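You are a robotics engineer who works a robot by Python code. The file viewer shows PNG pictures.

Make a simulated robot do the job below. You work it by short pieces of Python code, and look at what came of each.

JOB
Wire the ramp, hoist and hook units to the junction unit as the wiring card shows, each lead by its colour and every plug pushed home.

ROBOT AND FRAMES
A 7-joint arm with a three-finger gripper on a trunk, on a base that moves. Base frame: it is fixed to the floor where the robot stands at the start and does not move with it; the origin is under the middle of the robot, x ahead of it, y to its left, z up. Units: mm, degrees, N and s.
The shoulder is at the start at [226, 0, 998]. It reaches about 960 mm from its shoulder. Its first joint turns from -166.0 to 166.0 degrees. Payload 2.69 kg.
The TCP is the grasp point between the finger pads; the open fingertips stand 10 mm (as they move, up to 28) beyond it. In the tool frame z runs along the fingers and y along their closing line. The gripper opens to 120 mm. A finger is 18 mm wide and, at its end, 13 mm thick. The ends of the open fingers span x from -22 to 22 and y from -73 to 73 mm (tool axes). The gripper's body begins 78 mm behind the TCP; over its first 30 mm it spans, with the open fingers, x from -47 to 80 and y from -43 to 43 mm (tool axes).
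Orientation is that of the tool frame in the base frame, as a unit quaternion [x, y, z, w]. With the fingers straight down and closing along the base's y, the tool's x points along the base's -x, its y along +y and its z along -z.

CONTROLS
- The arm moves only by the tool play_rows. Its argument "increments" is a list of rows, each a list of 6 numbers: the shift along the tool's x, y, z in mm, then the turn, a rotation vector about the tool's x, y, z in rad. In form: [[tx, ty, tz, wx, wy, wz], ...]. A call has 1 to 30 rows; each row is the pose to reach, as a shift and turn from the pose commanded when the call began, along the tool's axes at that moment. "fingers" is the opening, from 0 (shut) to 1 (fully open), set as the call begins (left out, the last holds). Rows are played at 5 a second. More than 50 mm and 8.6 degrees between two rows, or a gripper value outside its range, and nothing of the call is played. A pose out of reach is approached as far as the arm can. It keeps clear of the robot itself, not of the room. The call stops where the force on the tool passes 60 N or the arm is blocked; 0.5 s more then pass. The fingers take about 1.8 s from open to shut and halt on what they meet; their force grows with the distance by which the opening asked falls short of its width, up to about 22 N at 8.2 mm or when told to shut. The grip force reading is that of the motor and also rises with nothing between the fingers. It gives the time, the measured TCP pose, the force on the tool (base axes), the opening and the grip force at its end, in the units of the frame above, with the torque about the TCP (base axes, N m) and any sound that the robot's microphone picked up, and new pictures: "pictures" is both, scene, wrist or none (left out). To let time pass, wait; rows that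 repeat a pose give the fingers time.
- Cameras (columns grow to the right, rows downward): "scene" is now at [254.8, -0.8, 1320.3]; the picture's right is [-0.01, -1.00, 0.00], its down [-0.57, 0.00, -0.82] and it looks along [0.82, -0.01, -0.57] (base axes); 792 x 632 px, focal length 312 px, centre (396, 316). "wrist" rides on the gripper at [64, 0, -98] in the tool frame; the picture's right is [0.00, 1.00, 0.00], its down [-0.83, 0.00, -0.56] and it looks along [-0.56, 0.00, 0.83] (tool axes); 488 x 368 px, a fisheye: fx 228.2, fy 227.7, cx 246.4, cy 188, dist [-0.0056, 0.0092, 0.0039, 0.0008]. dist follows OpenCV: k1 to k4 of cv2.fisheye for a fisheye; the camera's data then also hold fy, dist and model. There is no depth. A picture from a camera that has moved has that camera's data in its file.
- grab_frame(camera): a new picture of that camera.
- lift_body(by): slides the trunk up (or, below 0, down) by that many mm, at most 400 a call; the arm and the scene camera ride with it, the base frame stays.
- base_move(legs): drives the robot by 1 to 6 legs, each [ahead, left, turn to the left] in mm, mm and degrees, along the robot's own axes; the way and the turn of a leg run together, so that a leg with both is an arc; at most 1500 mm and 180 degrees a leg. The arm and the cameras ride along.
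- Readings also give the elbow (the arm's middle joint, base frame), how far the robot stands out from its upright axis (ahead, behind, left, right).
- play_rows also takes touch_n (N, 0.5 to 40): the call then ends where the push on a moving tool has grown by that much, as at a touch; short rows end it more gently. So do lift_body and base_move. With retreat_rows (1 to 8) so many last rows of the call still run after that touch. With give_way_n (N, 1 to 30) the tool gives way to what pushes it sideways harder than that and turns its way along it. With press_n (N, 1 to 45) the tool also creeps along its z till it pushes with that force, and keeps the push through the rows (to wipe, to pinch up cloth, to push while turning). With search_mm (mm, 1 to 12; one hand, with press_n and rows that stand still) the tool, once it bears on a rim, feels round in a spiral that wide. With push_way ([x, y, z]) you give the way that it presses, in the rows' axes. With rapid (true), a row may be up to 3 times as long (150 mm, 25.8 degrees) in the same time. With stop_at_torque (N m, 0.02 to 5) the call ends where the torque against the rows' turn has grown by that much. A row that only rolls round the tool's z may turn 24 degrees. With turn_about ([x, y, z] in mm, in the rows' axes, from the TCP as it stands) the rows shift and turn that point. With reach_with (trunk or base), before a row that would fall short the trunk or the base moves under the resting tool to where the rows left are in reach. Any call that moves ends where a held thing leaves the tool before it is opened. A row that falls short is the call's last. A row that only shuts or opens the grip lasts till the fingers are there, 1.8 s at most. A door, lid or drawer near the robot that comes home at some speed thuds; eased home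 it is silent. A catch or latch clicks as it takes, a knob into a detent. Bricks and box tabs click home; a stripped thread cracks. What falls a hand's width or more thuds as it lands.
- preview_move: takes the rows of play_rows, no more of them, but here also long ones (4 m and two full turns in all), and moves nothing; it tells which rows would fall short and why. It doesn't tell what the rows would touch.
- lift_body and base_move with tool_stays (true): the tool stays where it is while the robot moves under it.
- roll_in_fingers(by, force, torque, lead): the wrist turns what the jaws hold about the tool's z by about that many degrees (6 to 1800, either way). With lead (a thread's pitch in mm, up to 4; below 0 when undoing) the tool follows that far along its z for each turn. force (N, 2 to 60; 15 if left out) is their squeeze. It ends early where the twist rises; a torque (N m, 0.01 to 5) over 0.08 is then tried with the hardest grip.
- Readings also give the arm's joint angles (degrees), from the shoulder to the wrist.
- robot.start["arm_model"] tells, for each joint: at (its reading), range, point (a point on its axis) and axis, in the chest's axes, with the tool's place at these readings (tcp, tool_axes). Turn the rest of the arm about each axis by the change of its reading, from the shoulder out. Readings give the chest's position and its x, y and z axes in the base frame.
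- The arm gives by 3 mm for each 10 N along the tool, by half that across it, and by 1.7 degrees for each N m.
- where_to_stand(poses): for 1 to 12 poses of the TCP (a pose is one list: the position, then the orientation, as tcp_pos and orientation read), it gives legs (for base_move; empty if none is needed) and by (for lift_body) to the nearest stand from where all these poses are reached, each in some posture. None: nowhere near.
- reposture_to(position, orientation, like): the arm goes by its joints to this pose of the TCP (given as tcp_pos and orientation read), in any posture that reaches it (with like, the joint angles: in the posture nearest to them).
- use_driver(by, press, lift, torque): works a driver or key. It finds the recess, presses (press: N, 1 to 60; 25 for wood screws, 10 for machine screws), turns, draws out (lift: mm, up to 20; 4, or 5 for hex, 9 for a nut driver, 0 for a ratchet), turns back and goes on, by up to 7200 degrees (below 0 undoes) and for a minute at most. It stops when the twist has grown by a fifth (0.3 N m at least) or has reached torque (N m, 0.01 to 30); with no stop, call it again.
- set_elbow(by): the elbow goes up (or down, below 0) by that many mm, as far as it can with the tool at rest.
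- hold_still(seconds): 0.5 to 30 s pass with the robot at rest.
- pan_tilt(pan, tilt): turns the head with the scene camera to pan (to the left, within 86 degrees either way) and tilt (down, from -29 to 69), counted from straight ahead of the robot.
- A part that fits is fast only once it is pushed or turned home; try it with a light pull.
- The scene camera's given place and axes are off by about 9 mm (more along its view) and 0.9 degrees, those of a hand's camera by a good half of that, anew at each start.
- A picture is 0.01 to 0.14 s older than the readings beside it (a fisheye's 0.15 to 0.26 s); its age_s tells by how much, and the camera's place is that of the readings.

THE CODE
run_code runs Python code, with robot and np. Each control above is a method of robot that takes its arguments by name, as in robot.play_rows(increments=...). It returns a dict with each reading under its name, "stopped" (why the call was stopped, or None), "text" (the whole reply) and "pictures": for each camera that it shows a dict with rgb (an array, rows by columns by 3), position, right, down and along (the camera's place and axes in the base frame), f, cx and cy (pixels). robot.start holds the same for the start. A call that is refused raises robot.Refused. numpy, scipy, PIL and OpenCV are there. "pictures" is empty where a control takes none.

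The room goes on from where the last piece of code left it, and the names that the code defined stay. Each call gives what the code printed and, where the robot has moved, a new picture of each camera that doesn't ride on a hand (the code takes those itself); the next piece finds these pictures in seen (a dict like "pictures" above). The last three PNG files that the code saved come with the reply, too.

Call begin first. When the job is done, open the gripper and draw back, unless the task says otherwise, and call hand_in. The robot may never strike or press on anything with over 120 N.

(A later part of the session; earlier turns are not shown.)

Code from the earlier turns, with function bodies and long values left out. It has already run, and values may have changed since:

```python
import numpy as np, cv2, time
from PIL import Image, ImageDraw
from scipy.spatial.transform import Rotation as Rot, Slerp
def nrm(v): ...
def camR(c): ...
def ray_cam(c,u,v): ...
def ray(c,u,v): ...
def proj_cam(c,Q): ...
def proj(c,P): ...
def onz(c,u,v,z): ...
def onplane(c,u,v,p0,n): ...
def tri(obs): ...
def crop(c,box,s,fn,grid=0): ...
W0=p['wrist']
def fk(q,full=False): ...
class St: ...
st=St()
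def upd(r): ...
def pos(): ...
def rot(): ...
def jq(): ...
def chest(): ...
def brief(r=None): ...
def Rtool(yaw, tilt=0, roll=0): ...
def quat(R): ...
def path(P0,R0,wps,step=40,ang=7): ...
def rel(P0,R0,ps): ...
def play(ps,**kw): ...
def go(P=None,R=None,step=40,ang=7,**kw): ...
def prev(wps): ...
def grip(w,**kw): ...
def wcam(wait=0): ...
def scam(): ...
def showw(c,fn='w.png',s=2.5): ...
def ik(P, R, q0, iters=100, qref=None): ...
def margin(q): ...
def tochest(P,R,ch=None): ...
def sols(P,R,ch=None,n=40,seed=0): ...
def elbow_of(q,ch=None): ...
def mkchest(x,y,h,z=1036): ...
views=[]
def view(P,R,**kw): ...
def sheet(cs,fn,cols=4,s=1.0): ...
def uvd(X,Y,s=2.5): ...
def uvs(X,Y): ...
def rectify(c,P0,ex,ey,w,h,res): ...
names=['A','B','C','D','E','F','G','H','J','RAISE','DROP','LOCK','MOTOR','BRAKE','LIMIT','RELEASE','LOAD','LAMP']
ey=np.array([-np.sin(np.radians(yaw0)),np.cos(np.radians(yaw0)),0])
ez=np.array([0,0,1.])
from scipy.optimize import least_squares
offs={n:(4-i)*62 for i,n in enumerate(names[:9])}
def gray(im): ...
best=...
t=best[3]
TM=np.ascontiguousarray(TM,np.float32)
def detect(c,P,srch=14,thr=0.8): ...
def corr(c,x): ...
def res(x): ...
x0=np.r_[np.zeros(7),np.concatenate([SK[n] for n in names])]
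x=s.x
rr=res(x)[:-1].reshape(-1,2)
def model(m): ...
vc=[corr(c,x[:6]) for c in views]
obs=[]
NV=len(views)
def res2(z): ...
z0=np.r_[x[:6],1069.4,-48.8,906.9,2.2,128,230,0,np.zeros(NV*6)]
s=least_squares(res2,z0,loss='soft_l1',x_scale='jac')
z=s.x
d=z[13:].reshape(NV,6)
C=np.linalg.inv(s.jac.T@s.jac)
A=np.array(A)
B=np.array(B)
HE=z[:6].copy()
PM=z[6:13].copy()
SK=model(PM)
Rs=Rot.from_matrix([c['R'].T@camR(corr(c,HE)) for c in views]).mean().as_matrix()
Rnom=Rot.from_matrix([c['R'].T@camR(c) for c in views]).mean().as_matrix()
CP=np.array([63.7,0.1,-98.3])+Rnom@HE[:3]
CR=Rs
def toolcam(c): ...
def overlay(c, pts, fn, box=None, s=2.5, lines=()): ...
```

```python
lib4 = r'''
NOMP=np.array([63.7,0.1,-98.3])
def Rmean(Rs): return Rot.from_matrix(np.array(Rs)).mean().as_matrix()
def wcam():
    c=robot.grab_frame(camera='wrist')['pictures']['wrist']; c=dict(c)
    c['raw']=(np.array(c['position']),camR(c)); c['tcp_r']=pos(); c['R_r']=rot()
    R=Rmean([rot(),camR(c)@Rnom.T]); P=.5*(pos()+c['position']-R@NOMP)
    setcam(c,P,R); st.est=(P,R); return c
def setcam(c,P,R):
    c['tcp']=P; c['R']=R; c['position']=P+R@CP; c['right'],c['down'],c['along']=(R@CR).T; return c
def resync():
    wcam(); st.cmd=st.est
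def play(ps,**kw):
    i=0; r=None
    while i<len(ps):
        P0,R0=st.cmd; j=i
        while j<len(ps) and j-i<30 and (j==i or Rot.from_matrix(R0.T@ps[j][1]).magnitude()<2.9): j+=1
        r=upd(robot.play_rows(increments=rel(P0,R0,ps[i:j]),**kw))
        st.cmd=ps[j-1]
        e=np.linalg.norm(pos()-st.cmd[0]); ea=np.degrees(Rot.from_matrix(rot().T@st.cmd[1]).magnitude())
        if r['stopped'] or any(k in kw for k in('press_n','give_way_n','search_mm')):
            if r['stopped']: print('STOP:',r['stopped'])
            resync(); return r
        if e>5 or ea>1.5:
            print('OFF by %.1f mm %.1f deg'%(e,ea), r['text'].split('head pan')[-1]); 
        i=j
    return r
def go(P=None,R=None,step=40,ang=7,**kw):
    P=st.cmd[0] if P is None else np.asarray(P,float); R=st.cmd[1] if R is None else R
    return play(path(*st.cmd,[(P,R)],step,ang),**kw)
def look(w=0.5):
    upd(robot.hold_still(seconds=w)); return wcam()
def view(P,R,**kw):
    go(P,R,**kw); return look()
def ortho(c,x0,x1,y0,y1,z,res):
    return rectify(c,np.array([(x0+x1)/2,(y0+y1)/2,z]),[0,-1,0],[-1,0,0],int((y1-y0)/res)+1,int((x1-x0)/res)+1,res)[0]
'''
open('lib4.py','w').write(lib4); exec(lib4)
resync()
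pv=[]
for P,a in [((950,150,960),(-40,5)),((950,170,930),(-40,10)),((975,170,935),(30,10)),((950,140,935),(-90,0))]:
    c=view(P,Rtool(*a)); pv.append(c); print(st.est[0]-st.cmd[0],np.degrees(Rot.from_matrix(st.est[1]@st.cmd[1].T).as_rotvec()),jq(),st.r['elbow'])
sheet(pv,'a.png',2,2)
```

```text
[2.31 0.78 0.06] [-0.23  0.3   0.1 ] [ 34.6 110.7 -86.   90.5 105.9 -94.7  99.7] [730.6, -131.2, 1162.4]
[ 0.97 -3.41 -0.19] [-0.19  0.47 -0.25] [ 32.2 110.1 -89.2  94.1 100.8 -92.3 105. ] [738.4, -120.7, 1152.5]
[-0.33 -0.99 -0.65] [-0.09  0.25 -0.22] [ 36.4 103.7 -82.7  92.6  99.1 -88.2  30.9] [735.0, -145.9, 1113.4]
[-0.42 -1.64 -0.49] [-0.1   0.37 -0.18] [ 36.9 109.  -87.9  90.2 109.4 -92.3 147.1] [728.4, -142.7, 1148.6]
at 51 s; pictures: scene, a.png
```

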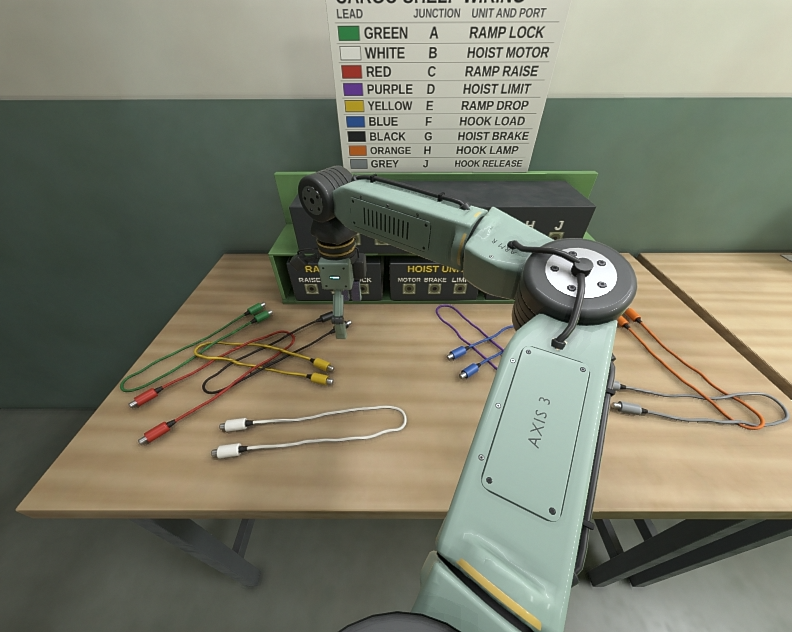

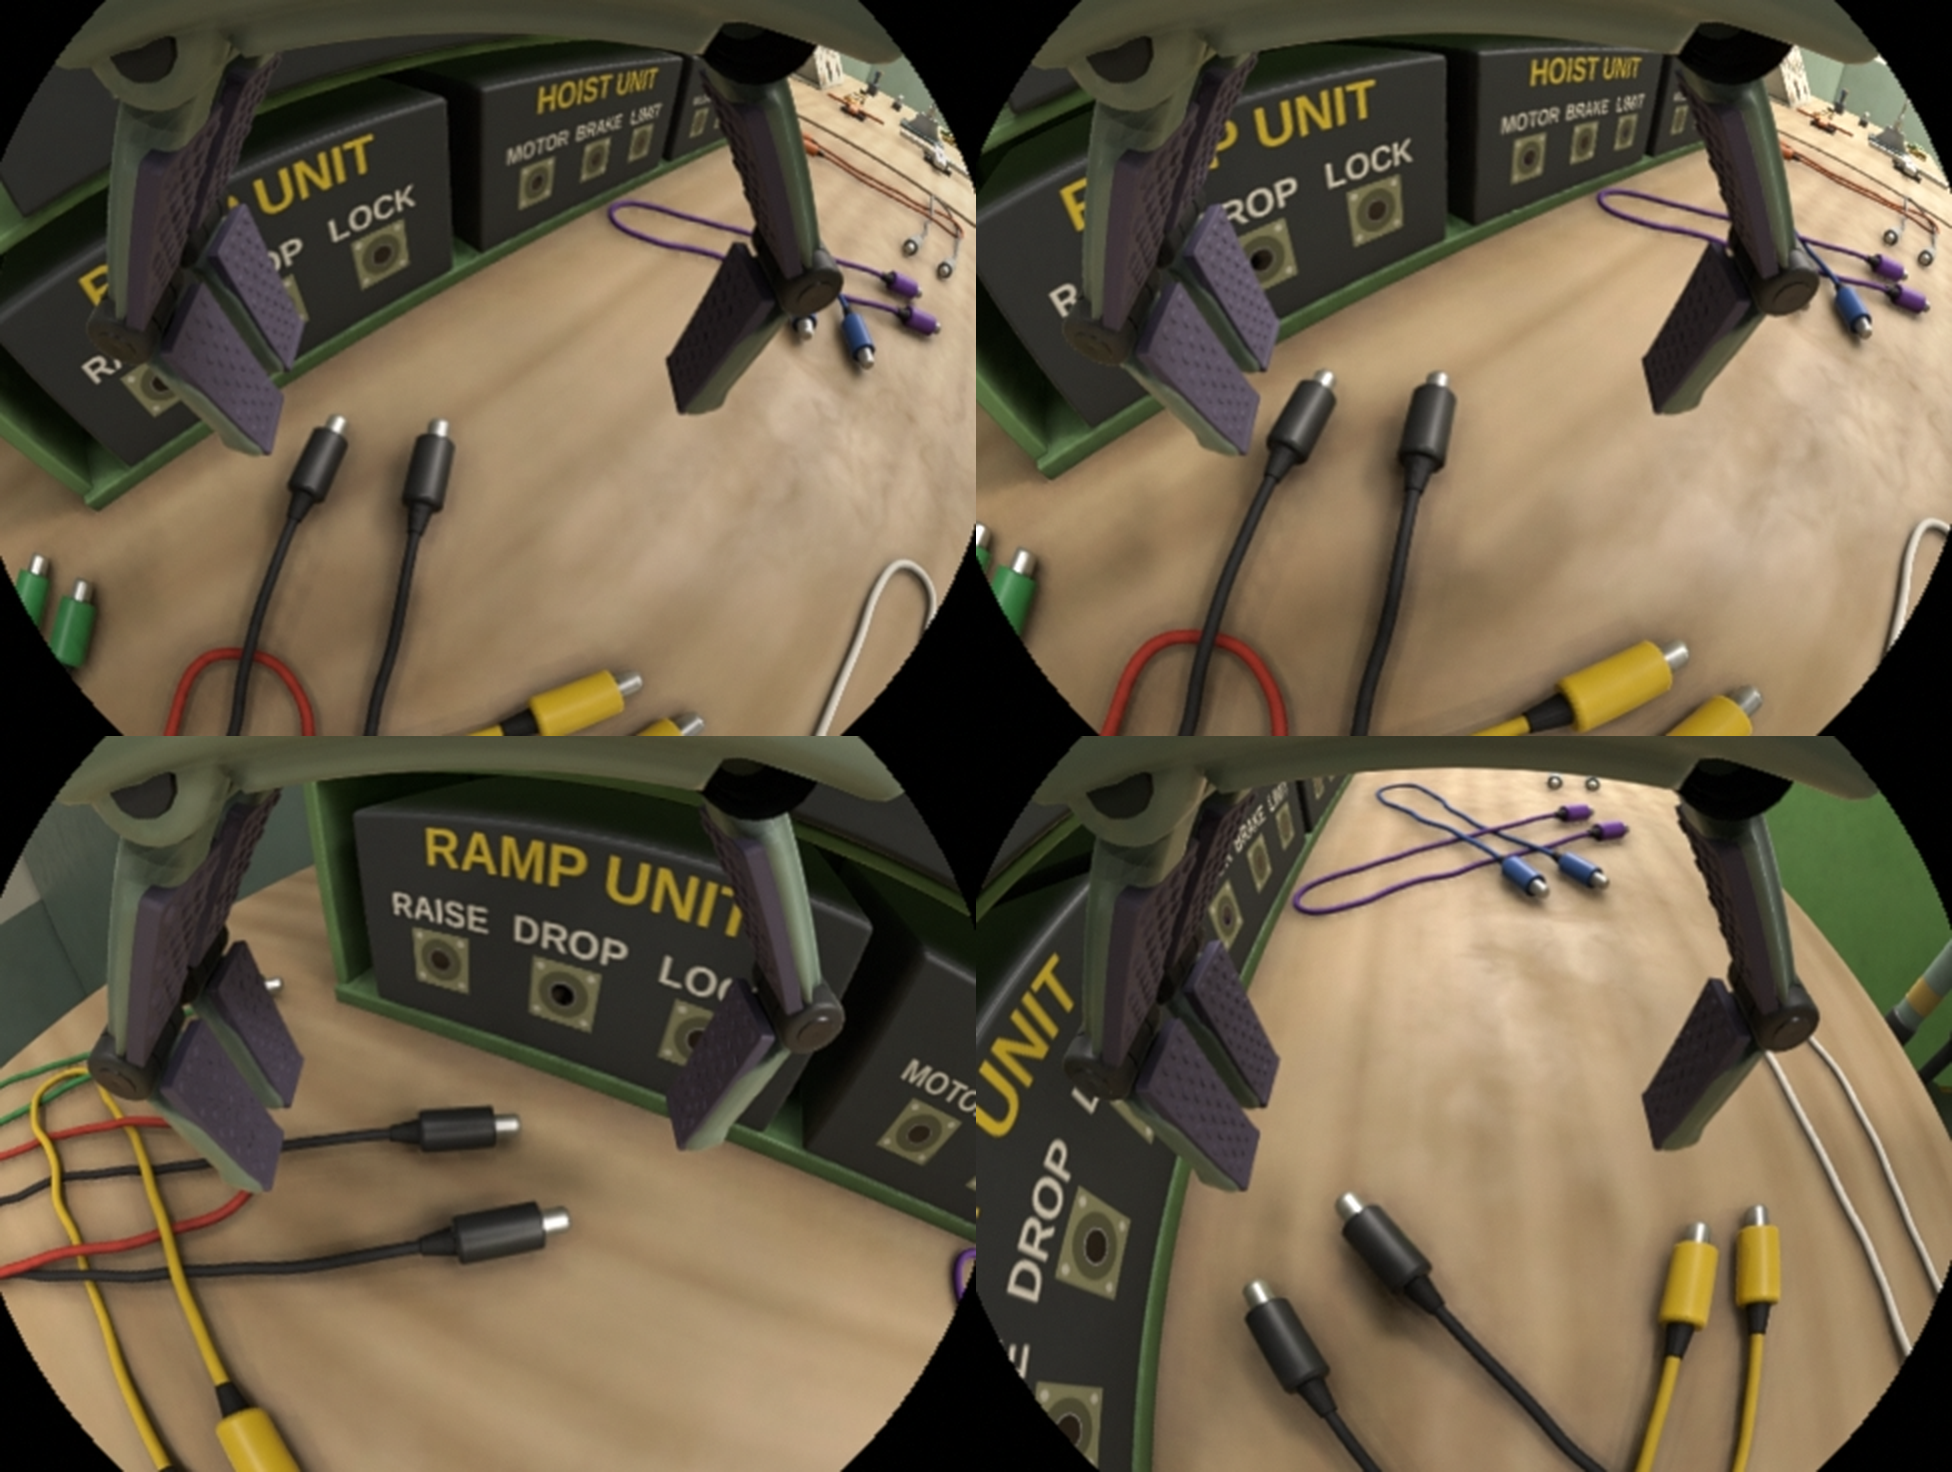

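```python
def uvq(X,Y,s=2): return uvd(X%(488*s),Y%(368*s),s)
def refine(c,thr=0.9,srch=6,prior=True,verbose=False):
    # correct the camera pose from the flanges; returns new cam dict (pose in panel frame SK)
    ob=[]
    for n in names:
        if np.linalg.norm(SK[n]-c['position'])>420: continue
        d=detect(c,SK[n],srch,thr)
        if d: ob.append((n,d[0]))
    if len(ob)<2: return c,len(ob)
    def f(x):
        cc=corr(c,x); return np.r_[np.concatenate([proj(cc,SK[n])-uv for n,uv in ob])/0.12,x[:3]/(1.5 if prior else 20),x[3:]/np.radians(.12 if prior else 1)]
    s=least_squares(f,np.zeros(6),loss='soft_l1',x_scale='jac'); cc=corr(c,s.x)
    R=camR(cc)@CR.T; P=cc['position']-R@CP
    if verbose: print([o[0] for o in ob],'dP',P-c['tcp'],'dR',np.degrees(Rot.from_matrix(R@c['R'].T).as_rotvec()),'rms',(f(s.x)[:-6]*.12).std().round(2))
    return setcam(cc,P,R),len(ob)
pvr=[refine(c,verbose=True)[0] for c in pv]
print(tri([(pvr[0],*uvq(440,421)),(pvr[1],*uvq(1440,374)),(pvr[2],*uvq(569,1219)),(pvr[3],*uvq(1345,1196))]))
print(tri([(pvr[0],*uvq(417,531)),(pvr[1],*uvq(1413,488)),(pvr[2],*uvq(421,1245)),(pvr[3],*uvq(1433,1305))]))
ims=[ortho(c,920,1030,120,240,874,0.2) for c in pvr]
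Image.fromarray(np.vstack([np.hstack(ims[:2]),np.hstack(ims[2:])])).save('a.png')
```

```text
['LOCK', 'MOTOR', 'BRAKE'] dP [-1.22  0.13 -0.34] dR [-0.06  0.02  0.04] rms 0.03
['LOCK', 'MOTOR', 'BRAKE'] dP [-1.57  0.06  0.21] dR [-0.05  0.01 -0.01] rms 0.03
['RAISE', 'DROP', 'MOTOR'] dP [-0.3  -0.28  0.27] dR [-0.1  -0.01 -0.03] rms 0.04
['DROP', 'MOTOR'] dP [-1.94  1.05 -0.09] dR [-0.03  0.02  0.03] rms 0.01
(array([989.19, 142.41, 871.09]), [0.6, 0.47, 0.62, 0.41])
(array([955.02, 181.04, 870.77]), [0.67, 0.34, 0.67, 0.67])
at 51 s; pictures: a.png
```

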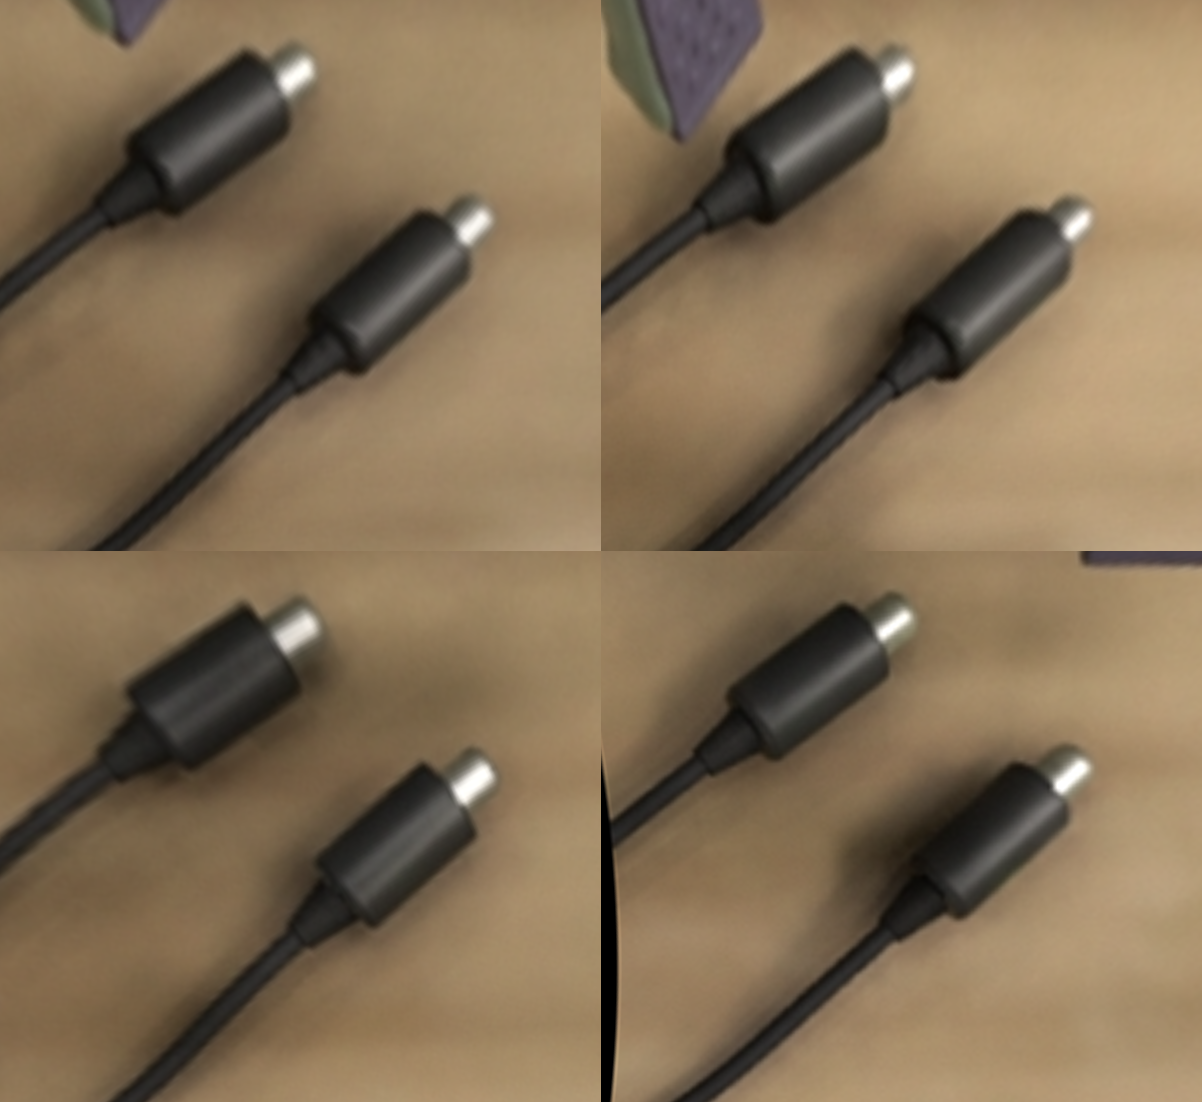

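```python
go((880,40,930),Rtool(0,0),fingers=16/120); grip(16); c=look(); brief()
def touch_down(dz,n=2.0,step=2):
    P,R=st.cmd
    r=go(P-[0,0,dz],R,step=step,touch_n=n)
    return r
r=touch_down(48); print(r['text']); print(st.est[0])
c0=look(); brief(); showw(c0,'a.png')
go(st.cmd[0]+[0,0,15])
```

```text
t=54.9 pos=[879.0, 40.3, 930.9] F=[0.5, -0.1, -0.1] w=15.4 gf=0.0 q=[56.1, 100.7, -76.7, 109.1, 104.9, -98.8, 58.5] elb=[664.9, -248.1, 1100.1] | mean force: [0.48, -0.02, 0.19]
STOP: stopped in row 23: the force on the tool changed by as much as was asked; the commanded pose now lies on the row's line, as far along as the tool got
time: 60.0
tcp_pos: [878.8, 39.5, 888.5]
orientation: [0.001, 1.0, 0.001, -0.002]
ft_force: [-0.5, 0.8, 0.7]
wrist_torque: [0.03, 0.02, 0.01]
grip_width: 15.4
grasp_force: 0.0
joint angles: [56.5, 97.1, -80.3, 111.4, 100.4, -96.4, 59.2]
elbow: [663.7, -251.7, 1078.4]
joints allow a turn about the tool's z of: [120.0, -230.0]
trunk travel left (down, up): [-604.0, 9.0]
robot x, y, heading: [198.2, 9.8, 3.2]
stands out: [730.0, 306.0, 306.0, 344.0]
chest position: [325.5, 11.6, 1027.3]
chest axes: [[0.9987, 0.0518, 0.0001], [-0.0518, 0.9987, 0.0], [-0.0001, 0.0, 1.0]]
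head pan, tilt: [-0.1, 40.1]
stopped in row 23: the force on the tool changed by as much as was asked; the commanded pose now lies on the row's line, as far along as the tool got
[878.52  39.79 888.48]
t=60.5 pos=[878.9, 39.6, 888.5] F=[0.3, -0.6, 0.0] w=15.4 gf=0.0 q=[56.5, 97.1, -80.3, 111.4, 100.4, -96.4, 59.2] elb=[663.7, -251.7, 1078.4] | mean force: [0.27, 0.26, -0.23]
at 62 s; pictures: scene, a.png
```

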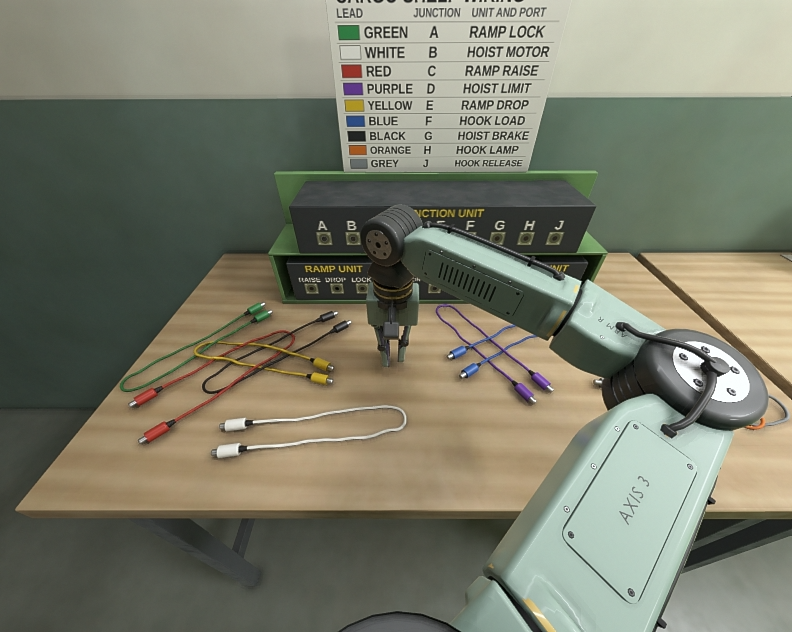

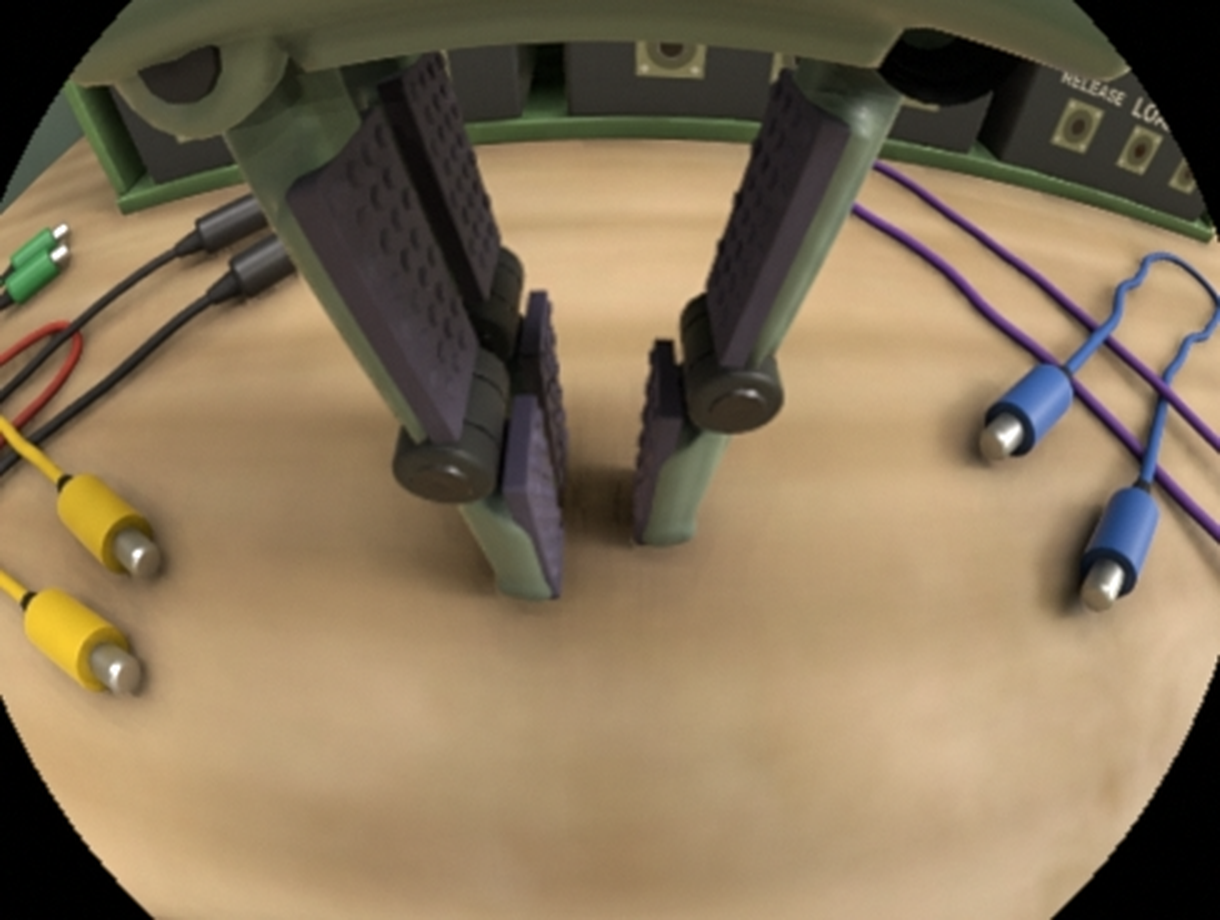

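```python
def mf(t=0.6):
    r=upd(robot.hold_still(seconds=t)); return np.array(r['mean force'])
for tilt,w,z0 in ((0,16,890),(14,16,895),(14,28,896.5)):
    go((880,40,z0+10),Rtool(0,tilt),fingers=w/120); grip(w)
    print('tilt',tilt,'w',st.r['grip_width'])
    for k in range(10):
        go((880,40,z0-k*0.7)); F=mf(1.0); wcam()
        print('  %.1f'%st.cmd[0][2],st.est[0],F,st.r['wrist_torque'])
        if F[2]>3.5: break
go(st.cmd[0]+[0,0,25])
```

```text
tilt 0 w 15.4
  890.0 [880.76  38.37 889.58] [-0.11 -0.21 -0.11] [0.04, -0.02, 0.0]
  889.3 [880.77  38.57 889.8 ] [0.1 0.  0.2] [-0.01, -0.03, 0.0]
  888.6 [881.63  38.99 887.77] [ 0.14 -0.06 -0.14] [0.0, 0.02, 0.01]
  887.9 [881.67  39.03 887.53] [ 0.36 -0.27  2.26] [-0.03, -0.04, 0.01]
  887.2 [881.18  39.4  887.92] [ 0.59 -0.09  5.25] [0.02, -0.04, 0.0]
tilt 14 w 15.4
  895.0 [881.35  39.52 893.97] [-0.11  0.03  0.25] [0.0, -0.02, 0.0]
  894.3 [881.59  38.81 893.61] [-0.23 -0.2   0.19] [0.03, -0.02, 0.04]
  893.6 [882.15  38.51 891.81] [0.03 0.23 0.18] [0.0, -0.01, 0.01]
  892.9 [882.15  38.51 891.81] [-0.1  -0.17  0.06] [0.03, -0.02, -0.03]
  892.2 [882.15  38.51 891.81] [ 0.11 -0.18  0.04] [0.0, 0.0, 0.01]
  891.5 [882.14  38.53 891.71] [ 0.62 -0.12  2.45] [0.06, 0.03, -0.03]
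  890.8 [882.15  38.5  891.61] [ 0.62 -0.02  4.76] [0.08, 0.08, -0.01]
tilt 14 w 27.7
  896.5 [881.26  39.58 897.03] [ 0.03  0.02 -0.18] [0.01, 0.0, -0.01]
  895.8 [881.83  40.38 895.2 ] [ 0.1   0.14 -0.03] [-0.03, 0.03, 0.03]
  895.1 [881.14  39.87 893.96] [0.   0.18 0.13] [-0.01, 0.02, 0.01]
  894.4 [881.14  39.87 893.96] [ 0.01 -0.16 -0.23] [0.04, 0.02, 0.02]
  893.7 [881.14  39.87 893.96] [ 0.15  0.14 -0.12] [0.02, 0.0, 0.0]
  893.0 [881.09  39.6  892.46] [ 0.01  0.05 -0.05] [-0.02, 0.01, -0.03]
  892.3 [881.13  39.81 892.26] [ 0.36 -0.67  2.36] [0.05, -0.01, 0.03]
  891.6 [881.13  39.81 892.26] [ 0.6  -0.93  2.69] [0.01, 0.02, 0.02]
  890.9 [881.56  39.07 893.44] [ 2.78 -0.69  7.09] [0.14, 0.0, -0.05]
at 96 s; pictures: scene
```

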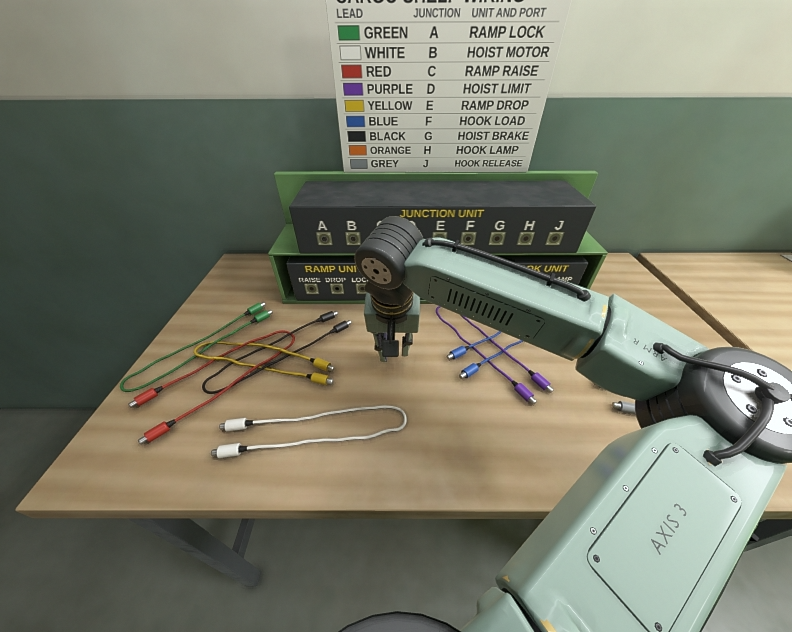

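```python
tc=toolcam(c0)
print(onplane(tc,*uvd(559,599),[22,0,0],[1,0,0]),onplane(tc,*uvd(636,542),[9,0,0],[1,0,0]))
print(onplane(tc,*uvd(535,397),[22,0,0],[1,0,0]),onplane(tc,*uvd(647,417),[9,0,0],[1,0,0]))
def plug_lines(F,a,r=7.5,L=30,pr=4,pl=10,br=(5,3),bl=12,cam=None):
    # F: centre of the body's front face, a: direction to the pin
    a=nrm(a); out=[]; v=nrm(F-cam['position']); s=nrm(np.cross(a,v)); u=np.cross(s,a)
    th=np.linspace(0,2*np.pi,33); circ=np.cos(th)[:,None]*s+np.sin(th)[:,None]*u
    out+=[F+r*circ,F-L*a+r*circ,F+pl*a+pr*circ*.75,F-(L+bl)*a+br[1]*circ]
    for sg in(1,-1):
        out+=[[F+sg*r*s,F-L*a+sg*r*s],[F+sg*pr*s,F+pl*a+sg*pr*s],[F-L*a+sg*br[0]*s,F-(L+bl)*a+sg*br[1]*s]]
    return out
def boxat(c,P,h=40):
    u,v=proj(c,P); u=int(487-u); v=int(367-v); return (u-h,v-h,u+h,v+h)
tip=np.array([989.19,142.41,871]); tail=np.array([955.02,181.04,871]); a=nrm(tip-tail); F=tip-10*a
ims=[overlay(c,[],None,boxat(c,F-12*a,45),7,plug_lines(F,a,cam=c)) for c in pvr]
im=Image.new('RGB',(1260,1260))
for i,m in enumerate(ims): im.paste(m,(i%2*630,i//2*630))
im.save('a.png')
```

```text
[22.    9.69 26.88] [ 9.  -7.  25.2]
[ 22.     7.88 -41.41] [  9.    -6.36 -20.67]
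at 96 s; pictures: a.png
```

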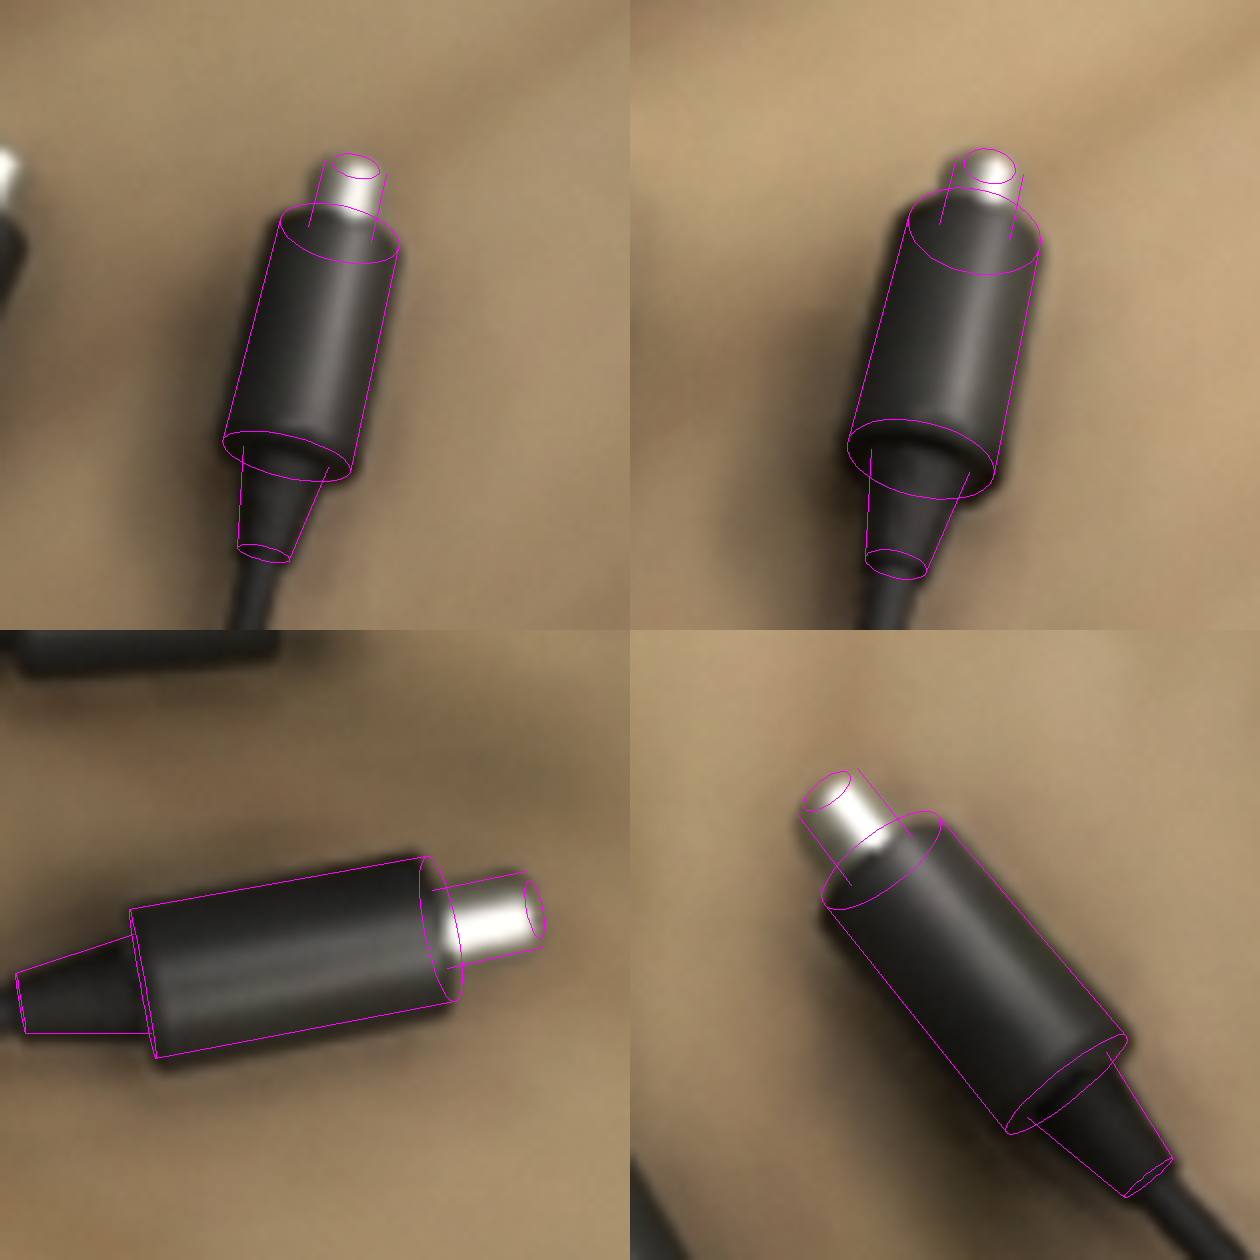

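```python
allv=[]
for c in views:
    d=dict(c); R=Rmean([c['R'],camR(c)@Rnom.T]); P=.5*(c['tcp']+c['position']-R@NOMP); allv.append(setcam(d,P,R))
allv+=pv
for P,a in [((960,-60,980),(60,10)),((950,0,980),(-60,10)),((940,-50,1000),(45,25)),((940,-50,1080),(-40,0)),((900,-50,1000),(0,45))]:
    allv.append(view(P,Rtool(*a),fingers=0.9))
obs=[]
for k,c in enumerate(allv):
    for n in names:
        d=detect(c,SK[n],6,0.93)
        if d: obs.append((k,n,d[0]))
NV=len(allv)
def res3(z):
    M=model(z[6:13]); d=z[13:].reshape(NV,6)
    cs=[corr(c,z[:6]+d[k]) for k,c in enumerate(allv)]
    return np.r_[np.concatenate([proj(cs[k],M[n])-uv for k,n,uv in obs])/0.1,(d[:,:3]/0.5).ravel(),(d[:,3:]/np.radians(.06)).ravel()]
s=least_squares(res3,np.r_[np.zeros(6),PM,np.zeros(NV*6)],loss='soft_l1',x_scale='jac'); z=s.x
print(z[:3],np.degrees(z[3:6]),z[6:13]); d=z[13:].reshape(NV,6); print(d[:,:3].std(0),np.degrees(d[:,3:].std(0)))
print(np.sqrt(np.diag(np.linalg.inv(s.jac.T@s.jac)))[:13])
CP=CP+CR@z[:3]; CR=CR@Rot.from_rotvec(z[3:6]).as_matrix(); PM=z[6:13].copy(); SK=model(PM); print(CP,CR.T*100)
tc=toolcam(c0)
print(onplane(tc,*uvd(559,599),[22,0,0],[1,0,0]),onplane(tc,*uvd(636,542),[9,0,0],[1,0,0]))
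yaw0=PM[3]; ey=np.array([-np.sin(np.radians(yaw0)),np.cos(np.radians(yaw0)),0]); ex=np.cross(ey,ez)
def omap(c,fn,x0=580,x1=1130,y0=-760,y1=600,res=0.8,z=868):
    im=Image.fromarray(ortho(c,x0,x1,y0,y1,z,res)); d=ImageDraw.Draw(im)
    for x_ in range(int(np.ceil(x0/50)*50),x1,50):
        for y_ in range(int(np.ceil(y0/50)*50),y1,50):
            X,Y=(y1-y_)/res,(x1-x_)/res; d.line([X-2,Y,X+2,Y],fill=(0,0,0)); d.line([X,Y-2,X,Y+2],fill=(0,0,0))
        d.text((2,(x1-x_)/res-5),str(x_),fill=(255,0,255))
    for y_ in range(int(np.ceil(y0/50)*50),y1,50): d.text(((y1-y_)/res-10,im.height-12),str(y_),fill=(255,0,255))
    if fn: im.save(fn)
    return im
go((850,-250,1120),Rtool(0,20)); S1=scam(); omap(S1,'a.png')
```

```text
[-0.24 -0.41  0.59] [-0.07 -0.1   0.05] [1070.56  -49.08  907.59    1.84  128.24  229.94    0.09]
[0.27 0.31 0.28] [0.03 0.03 0.02]
[0.31 0.54 0.46 0.   0.   0.   0.27 0.31 0.66 0.05 0.05 0.06 0.11]
[ 61.79  -0.08 -89.58] [[  0.51 100.     0.13]
 [-82.85   0.49 -56.  ]
 [-56.     0.18  82.85]]
[22.    9.23 27.14] [ 9.   -7.43 25.6 ]
at 115 s; pictures: scene, a.png
```

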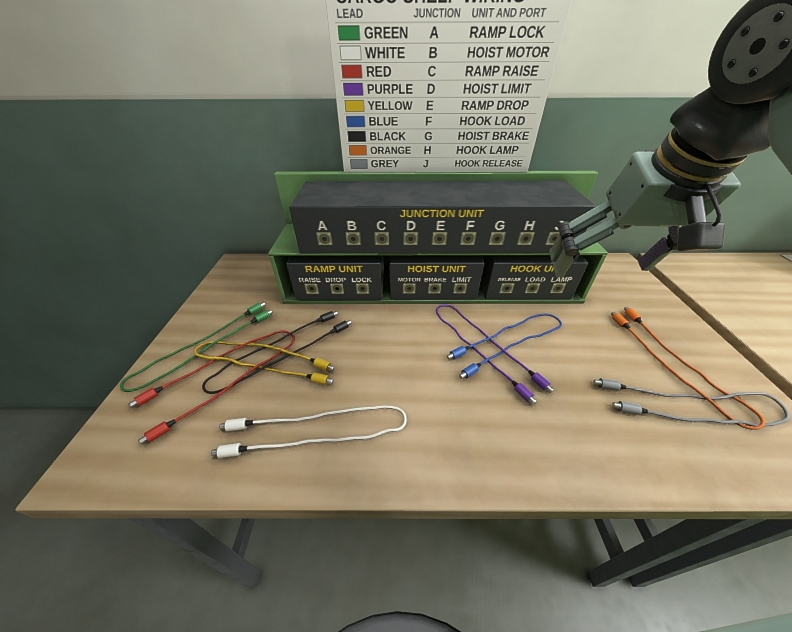

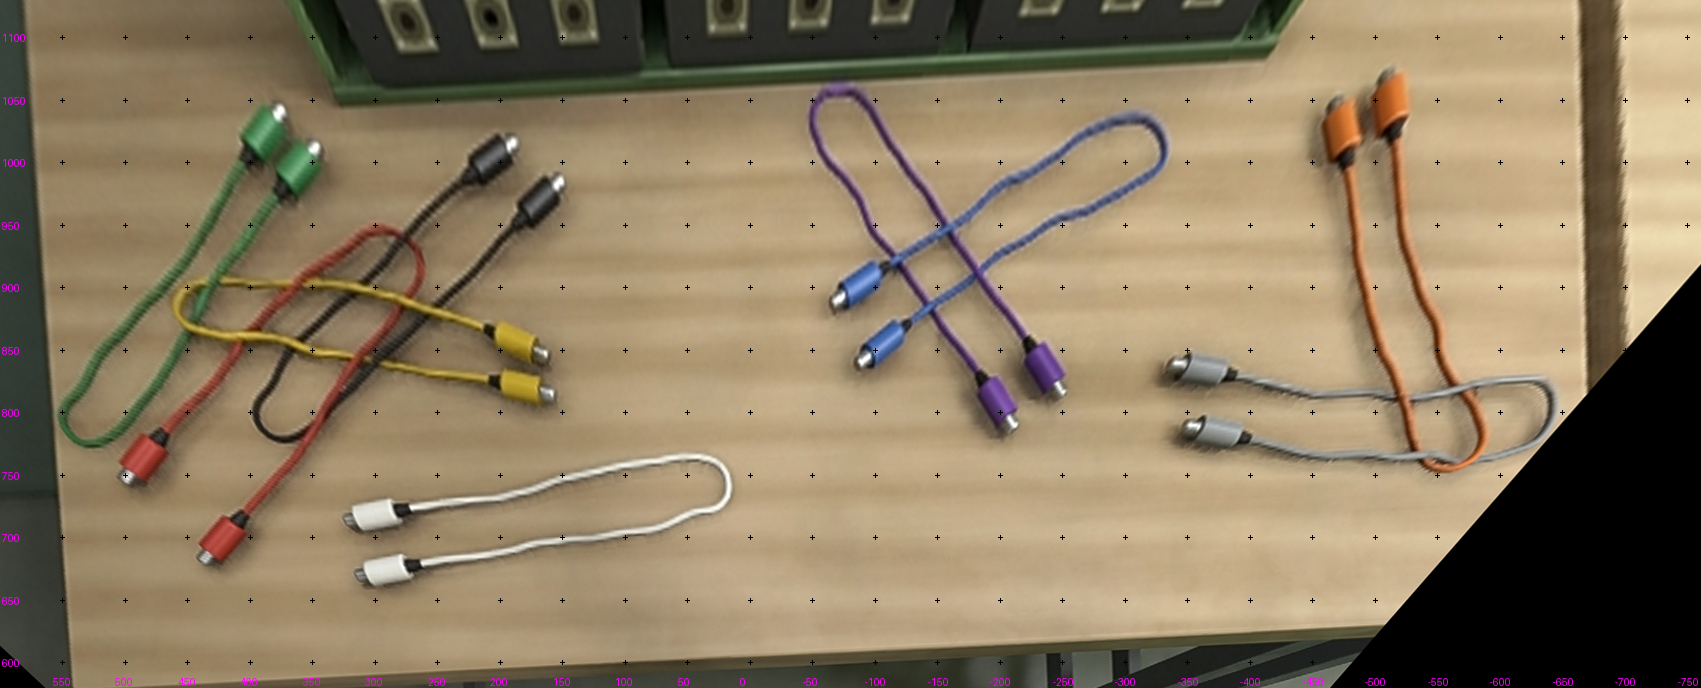

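```python
go((850,0,1080),Rtool(0,5),fingers=1.0)
c1=view((850,330,975),Rtool(0,-20)); brief()
c2=view((880,-150,975),Rtool(0,-20)); brief()
omap(c1,'a.png',720,1000,200,500,0.25,866); omap(c2,'b.png',770,1070,-330,-30,0.3,866)
```

```text
t=119.2 pos=[848.1, 329.3, 972.8] F=[-0.1, -0.3, 0.5] w=119.7 gf=0.0 q=[9.9, 107.9, -87.2, 74.4, 125.8, -104.3, 72.8] elb=[769.2, 7.8, 1137.9] | mean force: [0.35, -0.1, 0.31]
t=122.7 pos=[880.9, -154.2, 977.1] F=[-0.5, -0.4, 0.6] w=119.7 gf=0.1 q=[64.4, 111.1, -87.8, 82.9, 118.8, -112.9, 24.8] elb=[618.0, -257.8, 1157.9] | mean force: [0.06, 0.13, 0.13]
at 123 s; pictures: scene, a.png, b.png
```

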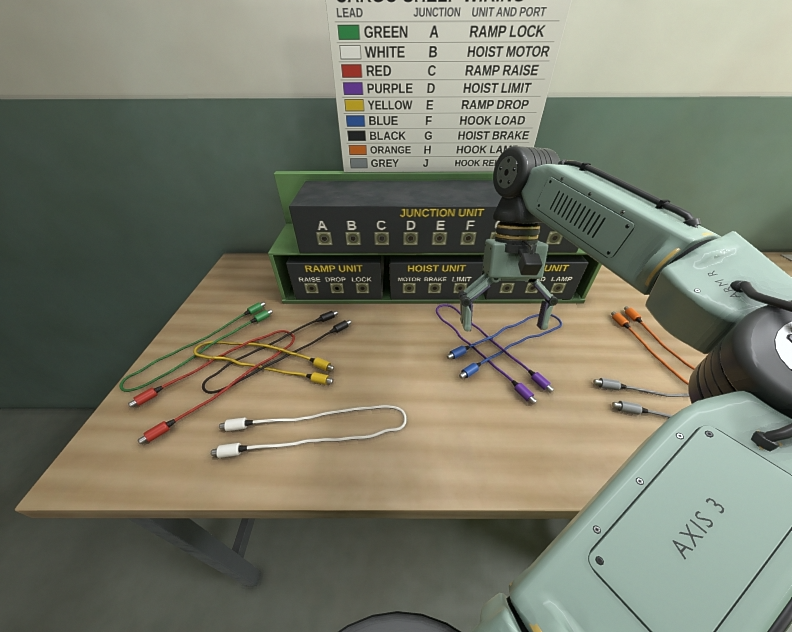

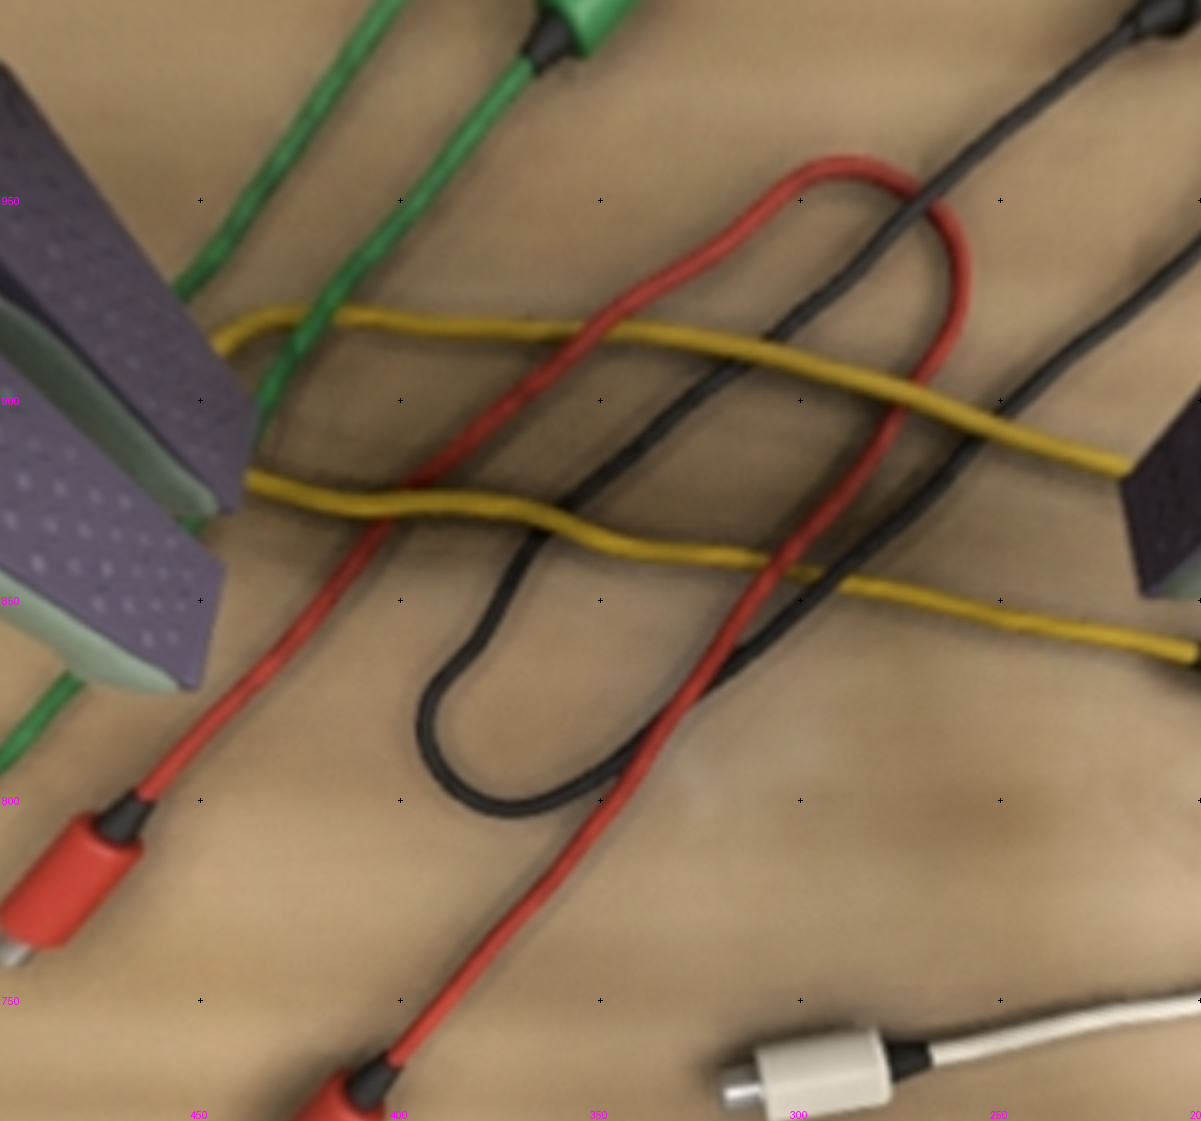

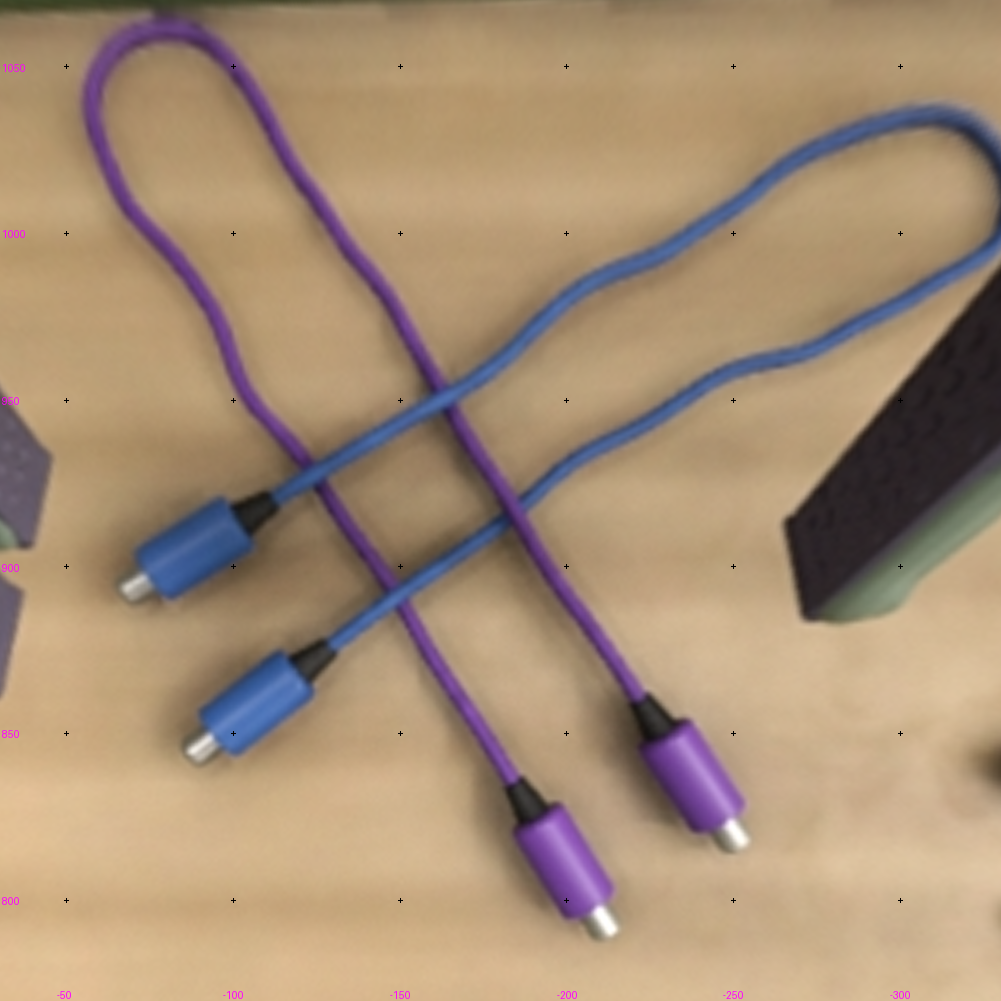

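```python
lib5 = r'''
def relocate(cs,srch=14):
    global PM,SK,ey,ex,yaw0
    for it in range(2):
        ob=[]
        for k,c in enumerate(cs):
            for n in names:
                if np.linalg.norm(SK[n]-c['position'])>420: continue
                d=detect(c,SK[n],srch if it==0 else 4,0.85 if it==0 else 0.92)
                if d: ob.append((k,n,d[0]))
        N=len(cs)
        def f(z):
            M=model(np.r_[z[:4],PM[4:]]); d=z[4:].reshape(N,6); cc=[corr(c,d[k]) for k,c in enumerate(cs)]
            return np.r_[np.concatenate([proj(cc[k],M[n])-uv for k,n,uv in ob])/0.1,(d[:,:3]/0.4).ravel(),(d[:,3:]/np.radians(.05)).ravel()]
        s=least_squares(f,np.r_[PM[:4],np.zeros(6*N)],loss='soft_l1',x_scale='jac')
        print('panel moved by',s.x[:4]-PM[:4],len(ob),'rms',(f(s.x)[:2*len(ob)].std()*.1).round(3))
        PM=np.r_[s.x[:4],PM[4:]]; SK=model(PM); yaw0=PM[3]
        ey=np.array([-np.sin(np.radians(yaw0)),np.cos(np.radians(yaw0)),0]); ex=np.cross(ey,ez)
def hd(h): return np.array([np.cos(np.radians(h)),np.sin(np.radians(h)),0])
'''
open('lib5.py','w').write(lib5); exec(lib5)
go((850,-100,1050),Rtool(2,20))
r=upd(robot.base_move(legs=[[55,-110,0]])); brief(); print(r['robot x, y, heading'],r['chest position']); resync()
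cs=[view(P,Rtool(*a)) for P,a in [((950,-250,1010),(2,25)),((950,-120,990),(2,25)),((950,20,1010),(2,25))]]
relocate(cs); print(PM); brief()
```

```text
t=125.8 pos=[912.2, -204.0, 1048.5] F=[-0.6, 0.3, 0.6] w=119.7 gf=0.0 q=[86.0, 108.5, -61.5, 116.8, 107.5, -89.7, 39.2] elb=[560.8, -415.5, 1158.1]
[258.5, -100.1, 3.2] [385.8, -91.0, 1028.9]
OFF by 5.2 mm 0.7 deg , tilt: [-0.1, 40.1]
panel moved by [-0.27 -0.14  0.09  0.03] 30 rms 0.078
panel moved by [ 0.09  0.05  0.03 -0.03] 25 rms 0.067
[1070.39  -49.17  907.71    1.84  128.24  229.94    0.09]
t=130.7 pos=[948.3, 18.6, 1009.5] F=[0.4, 0.7, -0.4] w=119.7 gf=0.1 q=[52.5, 110.1, -69.6, 119.7, 93.6, -89.3, 72.4] elb=[727.4, -320.3, 1163.4] | mean force: [-0.19, 0.0, 0.5]
at 131 s; pictures: scene
```

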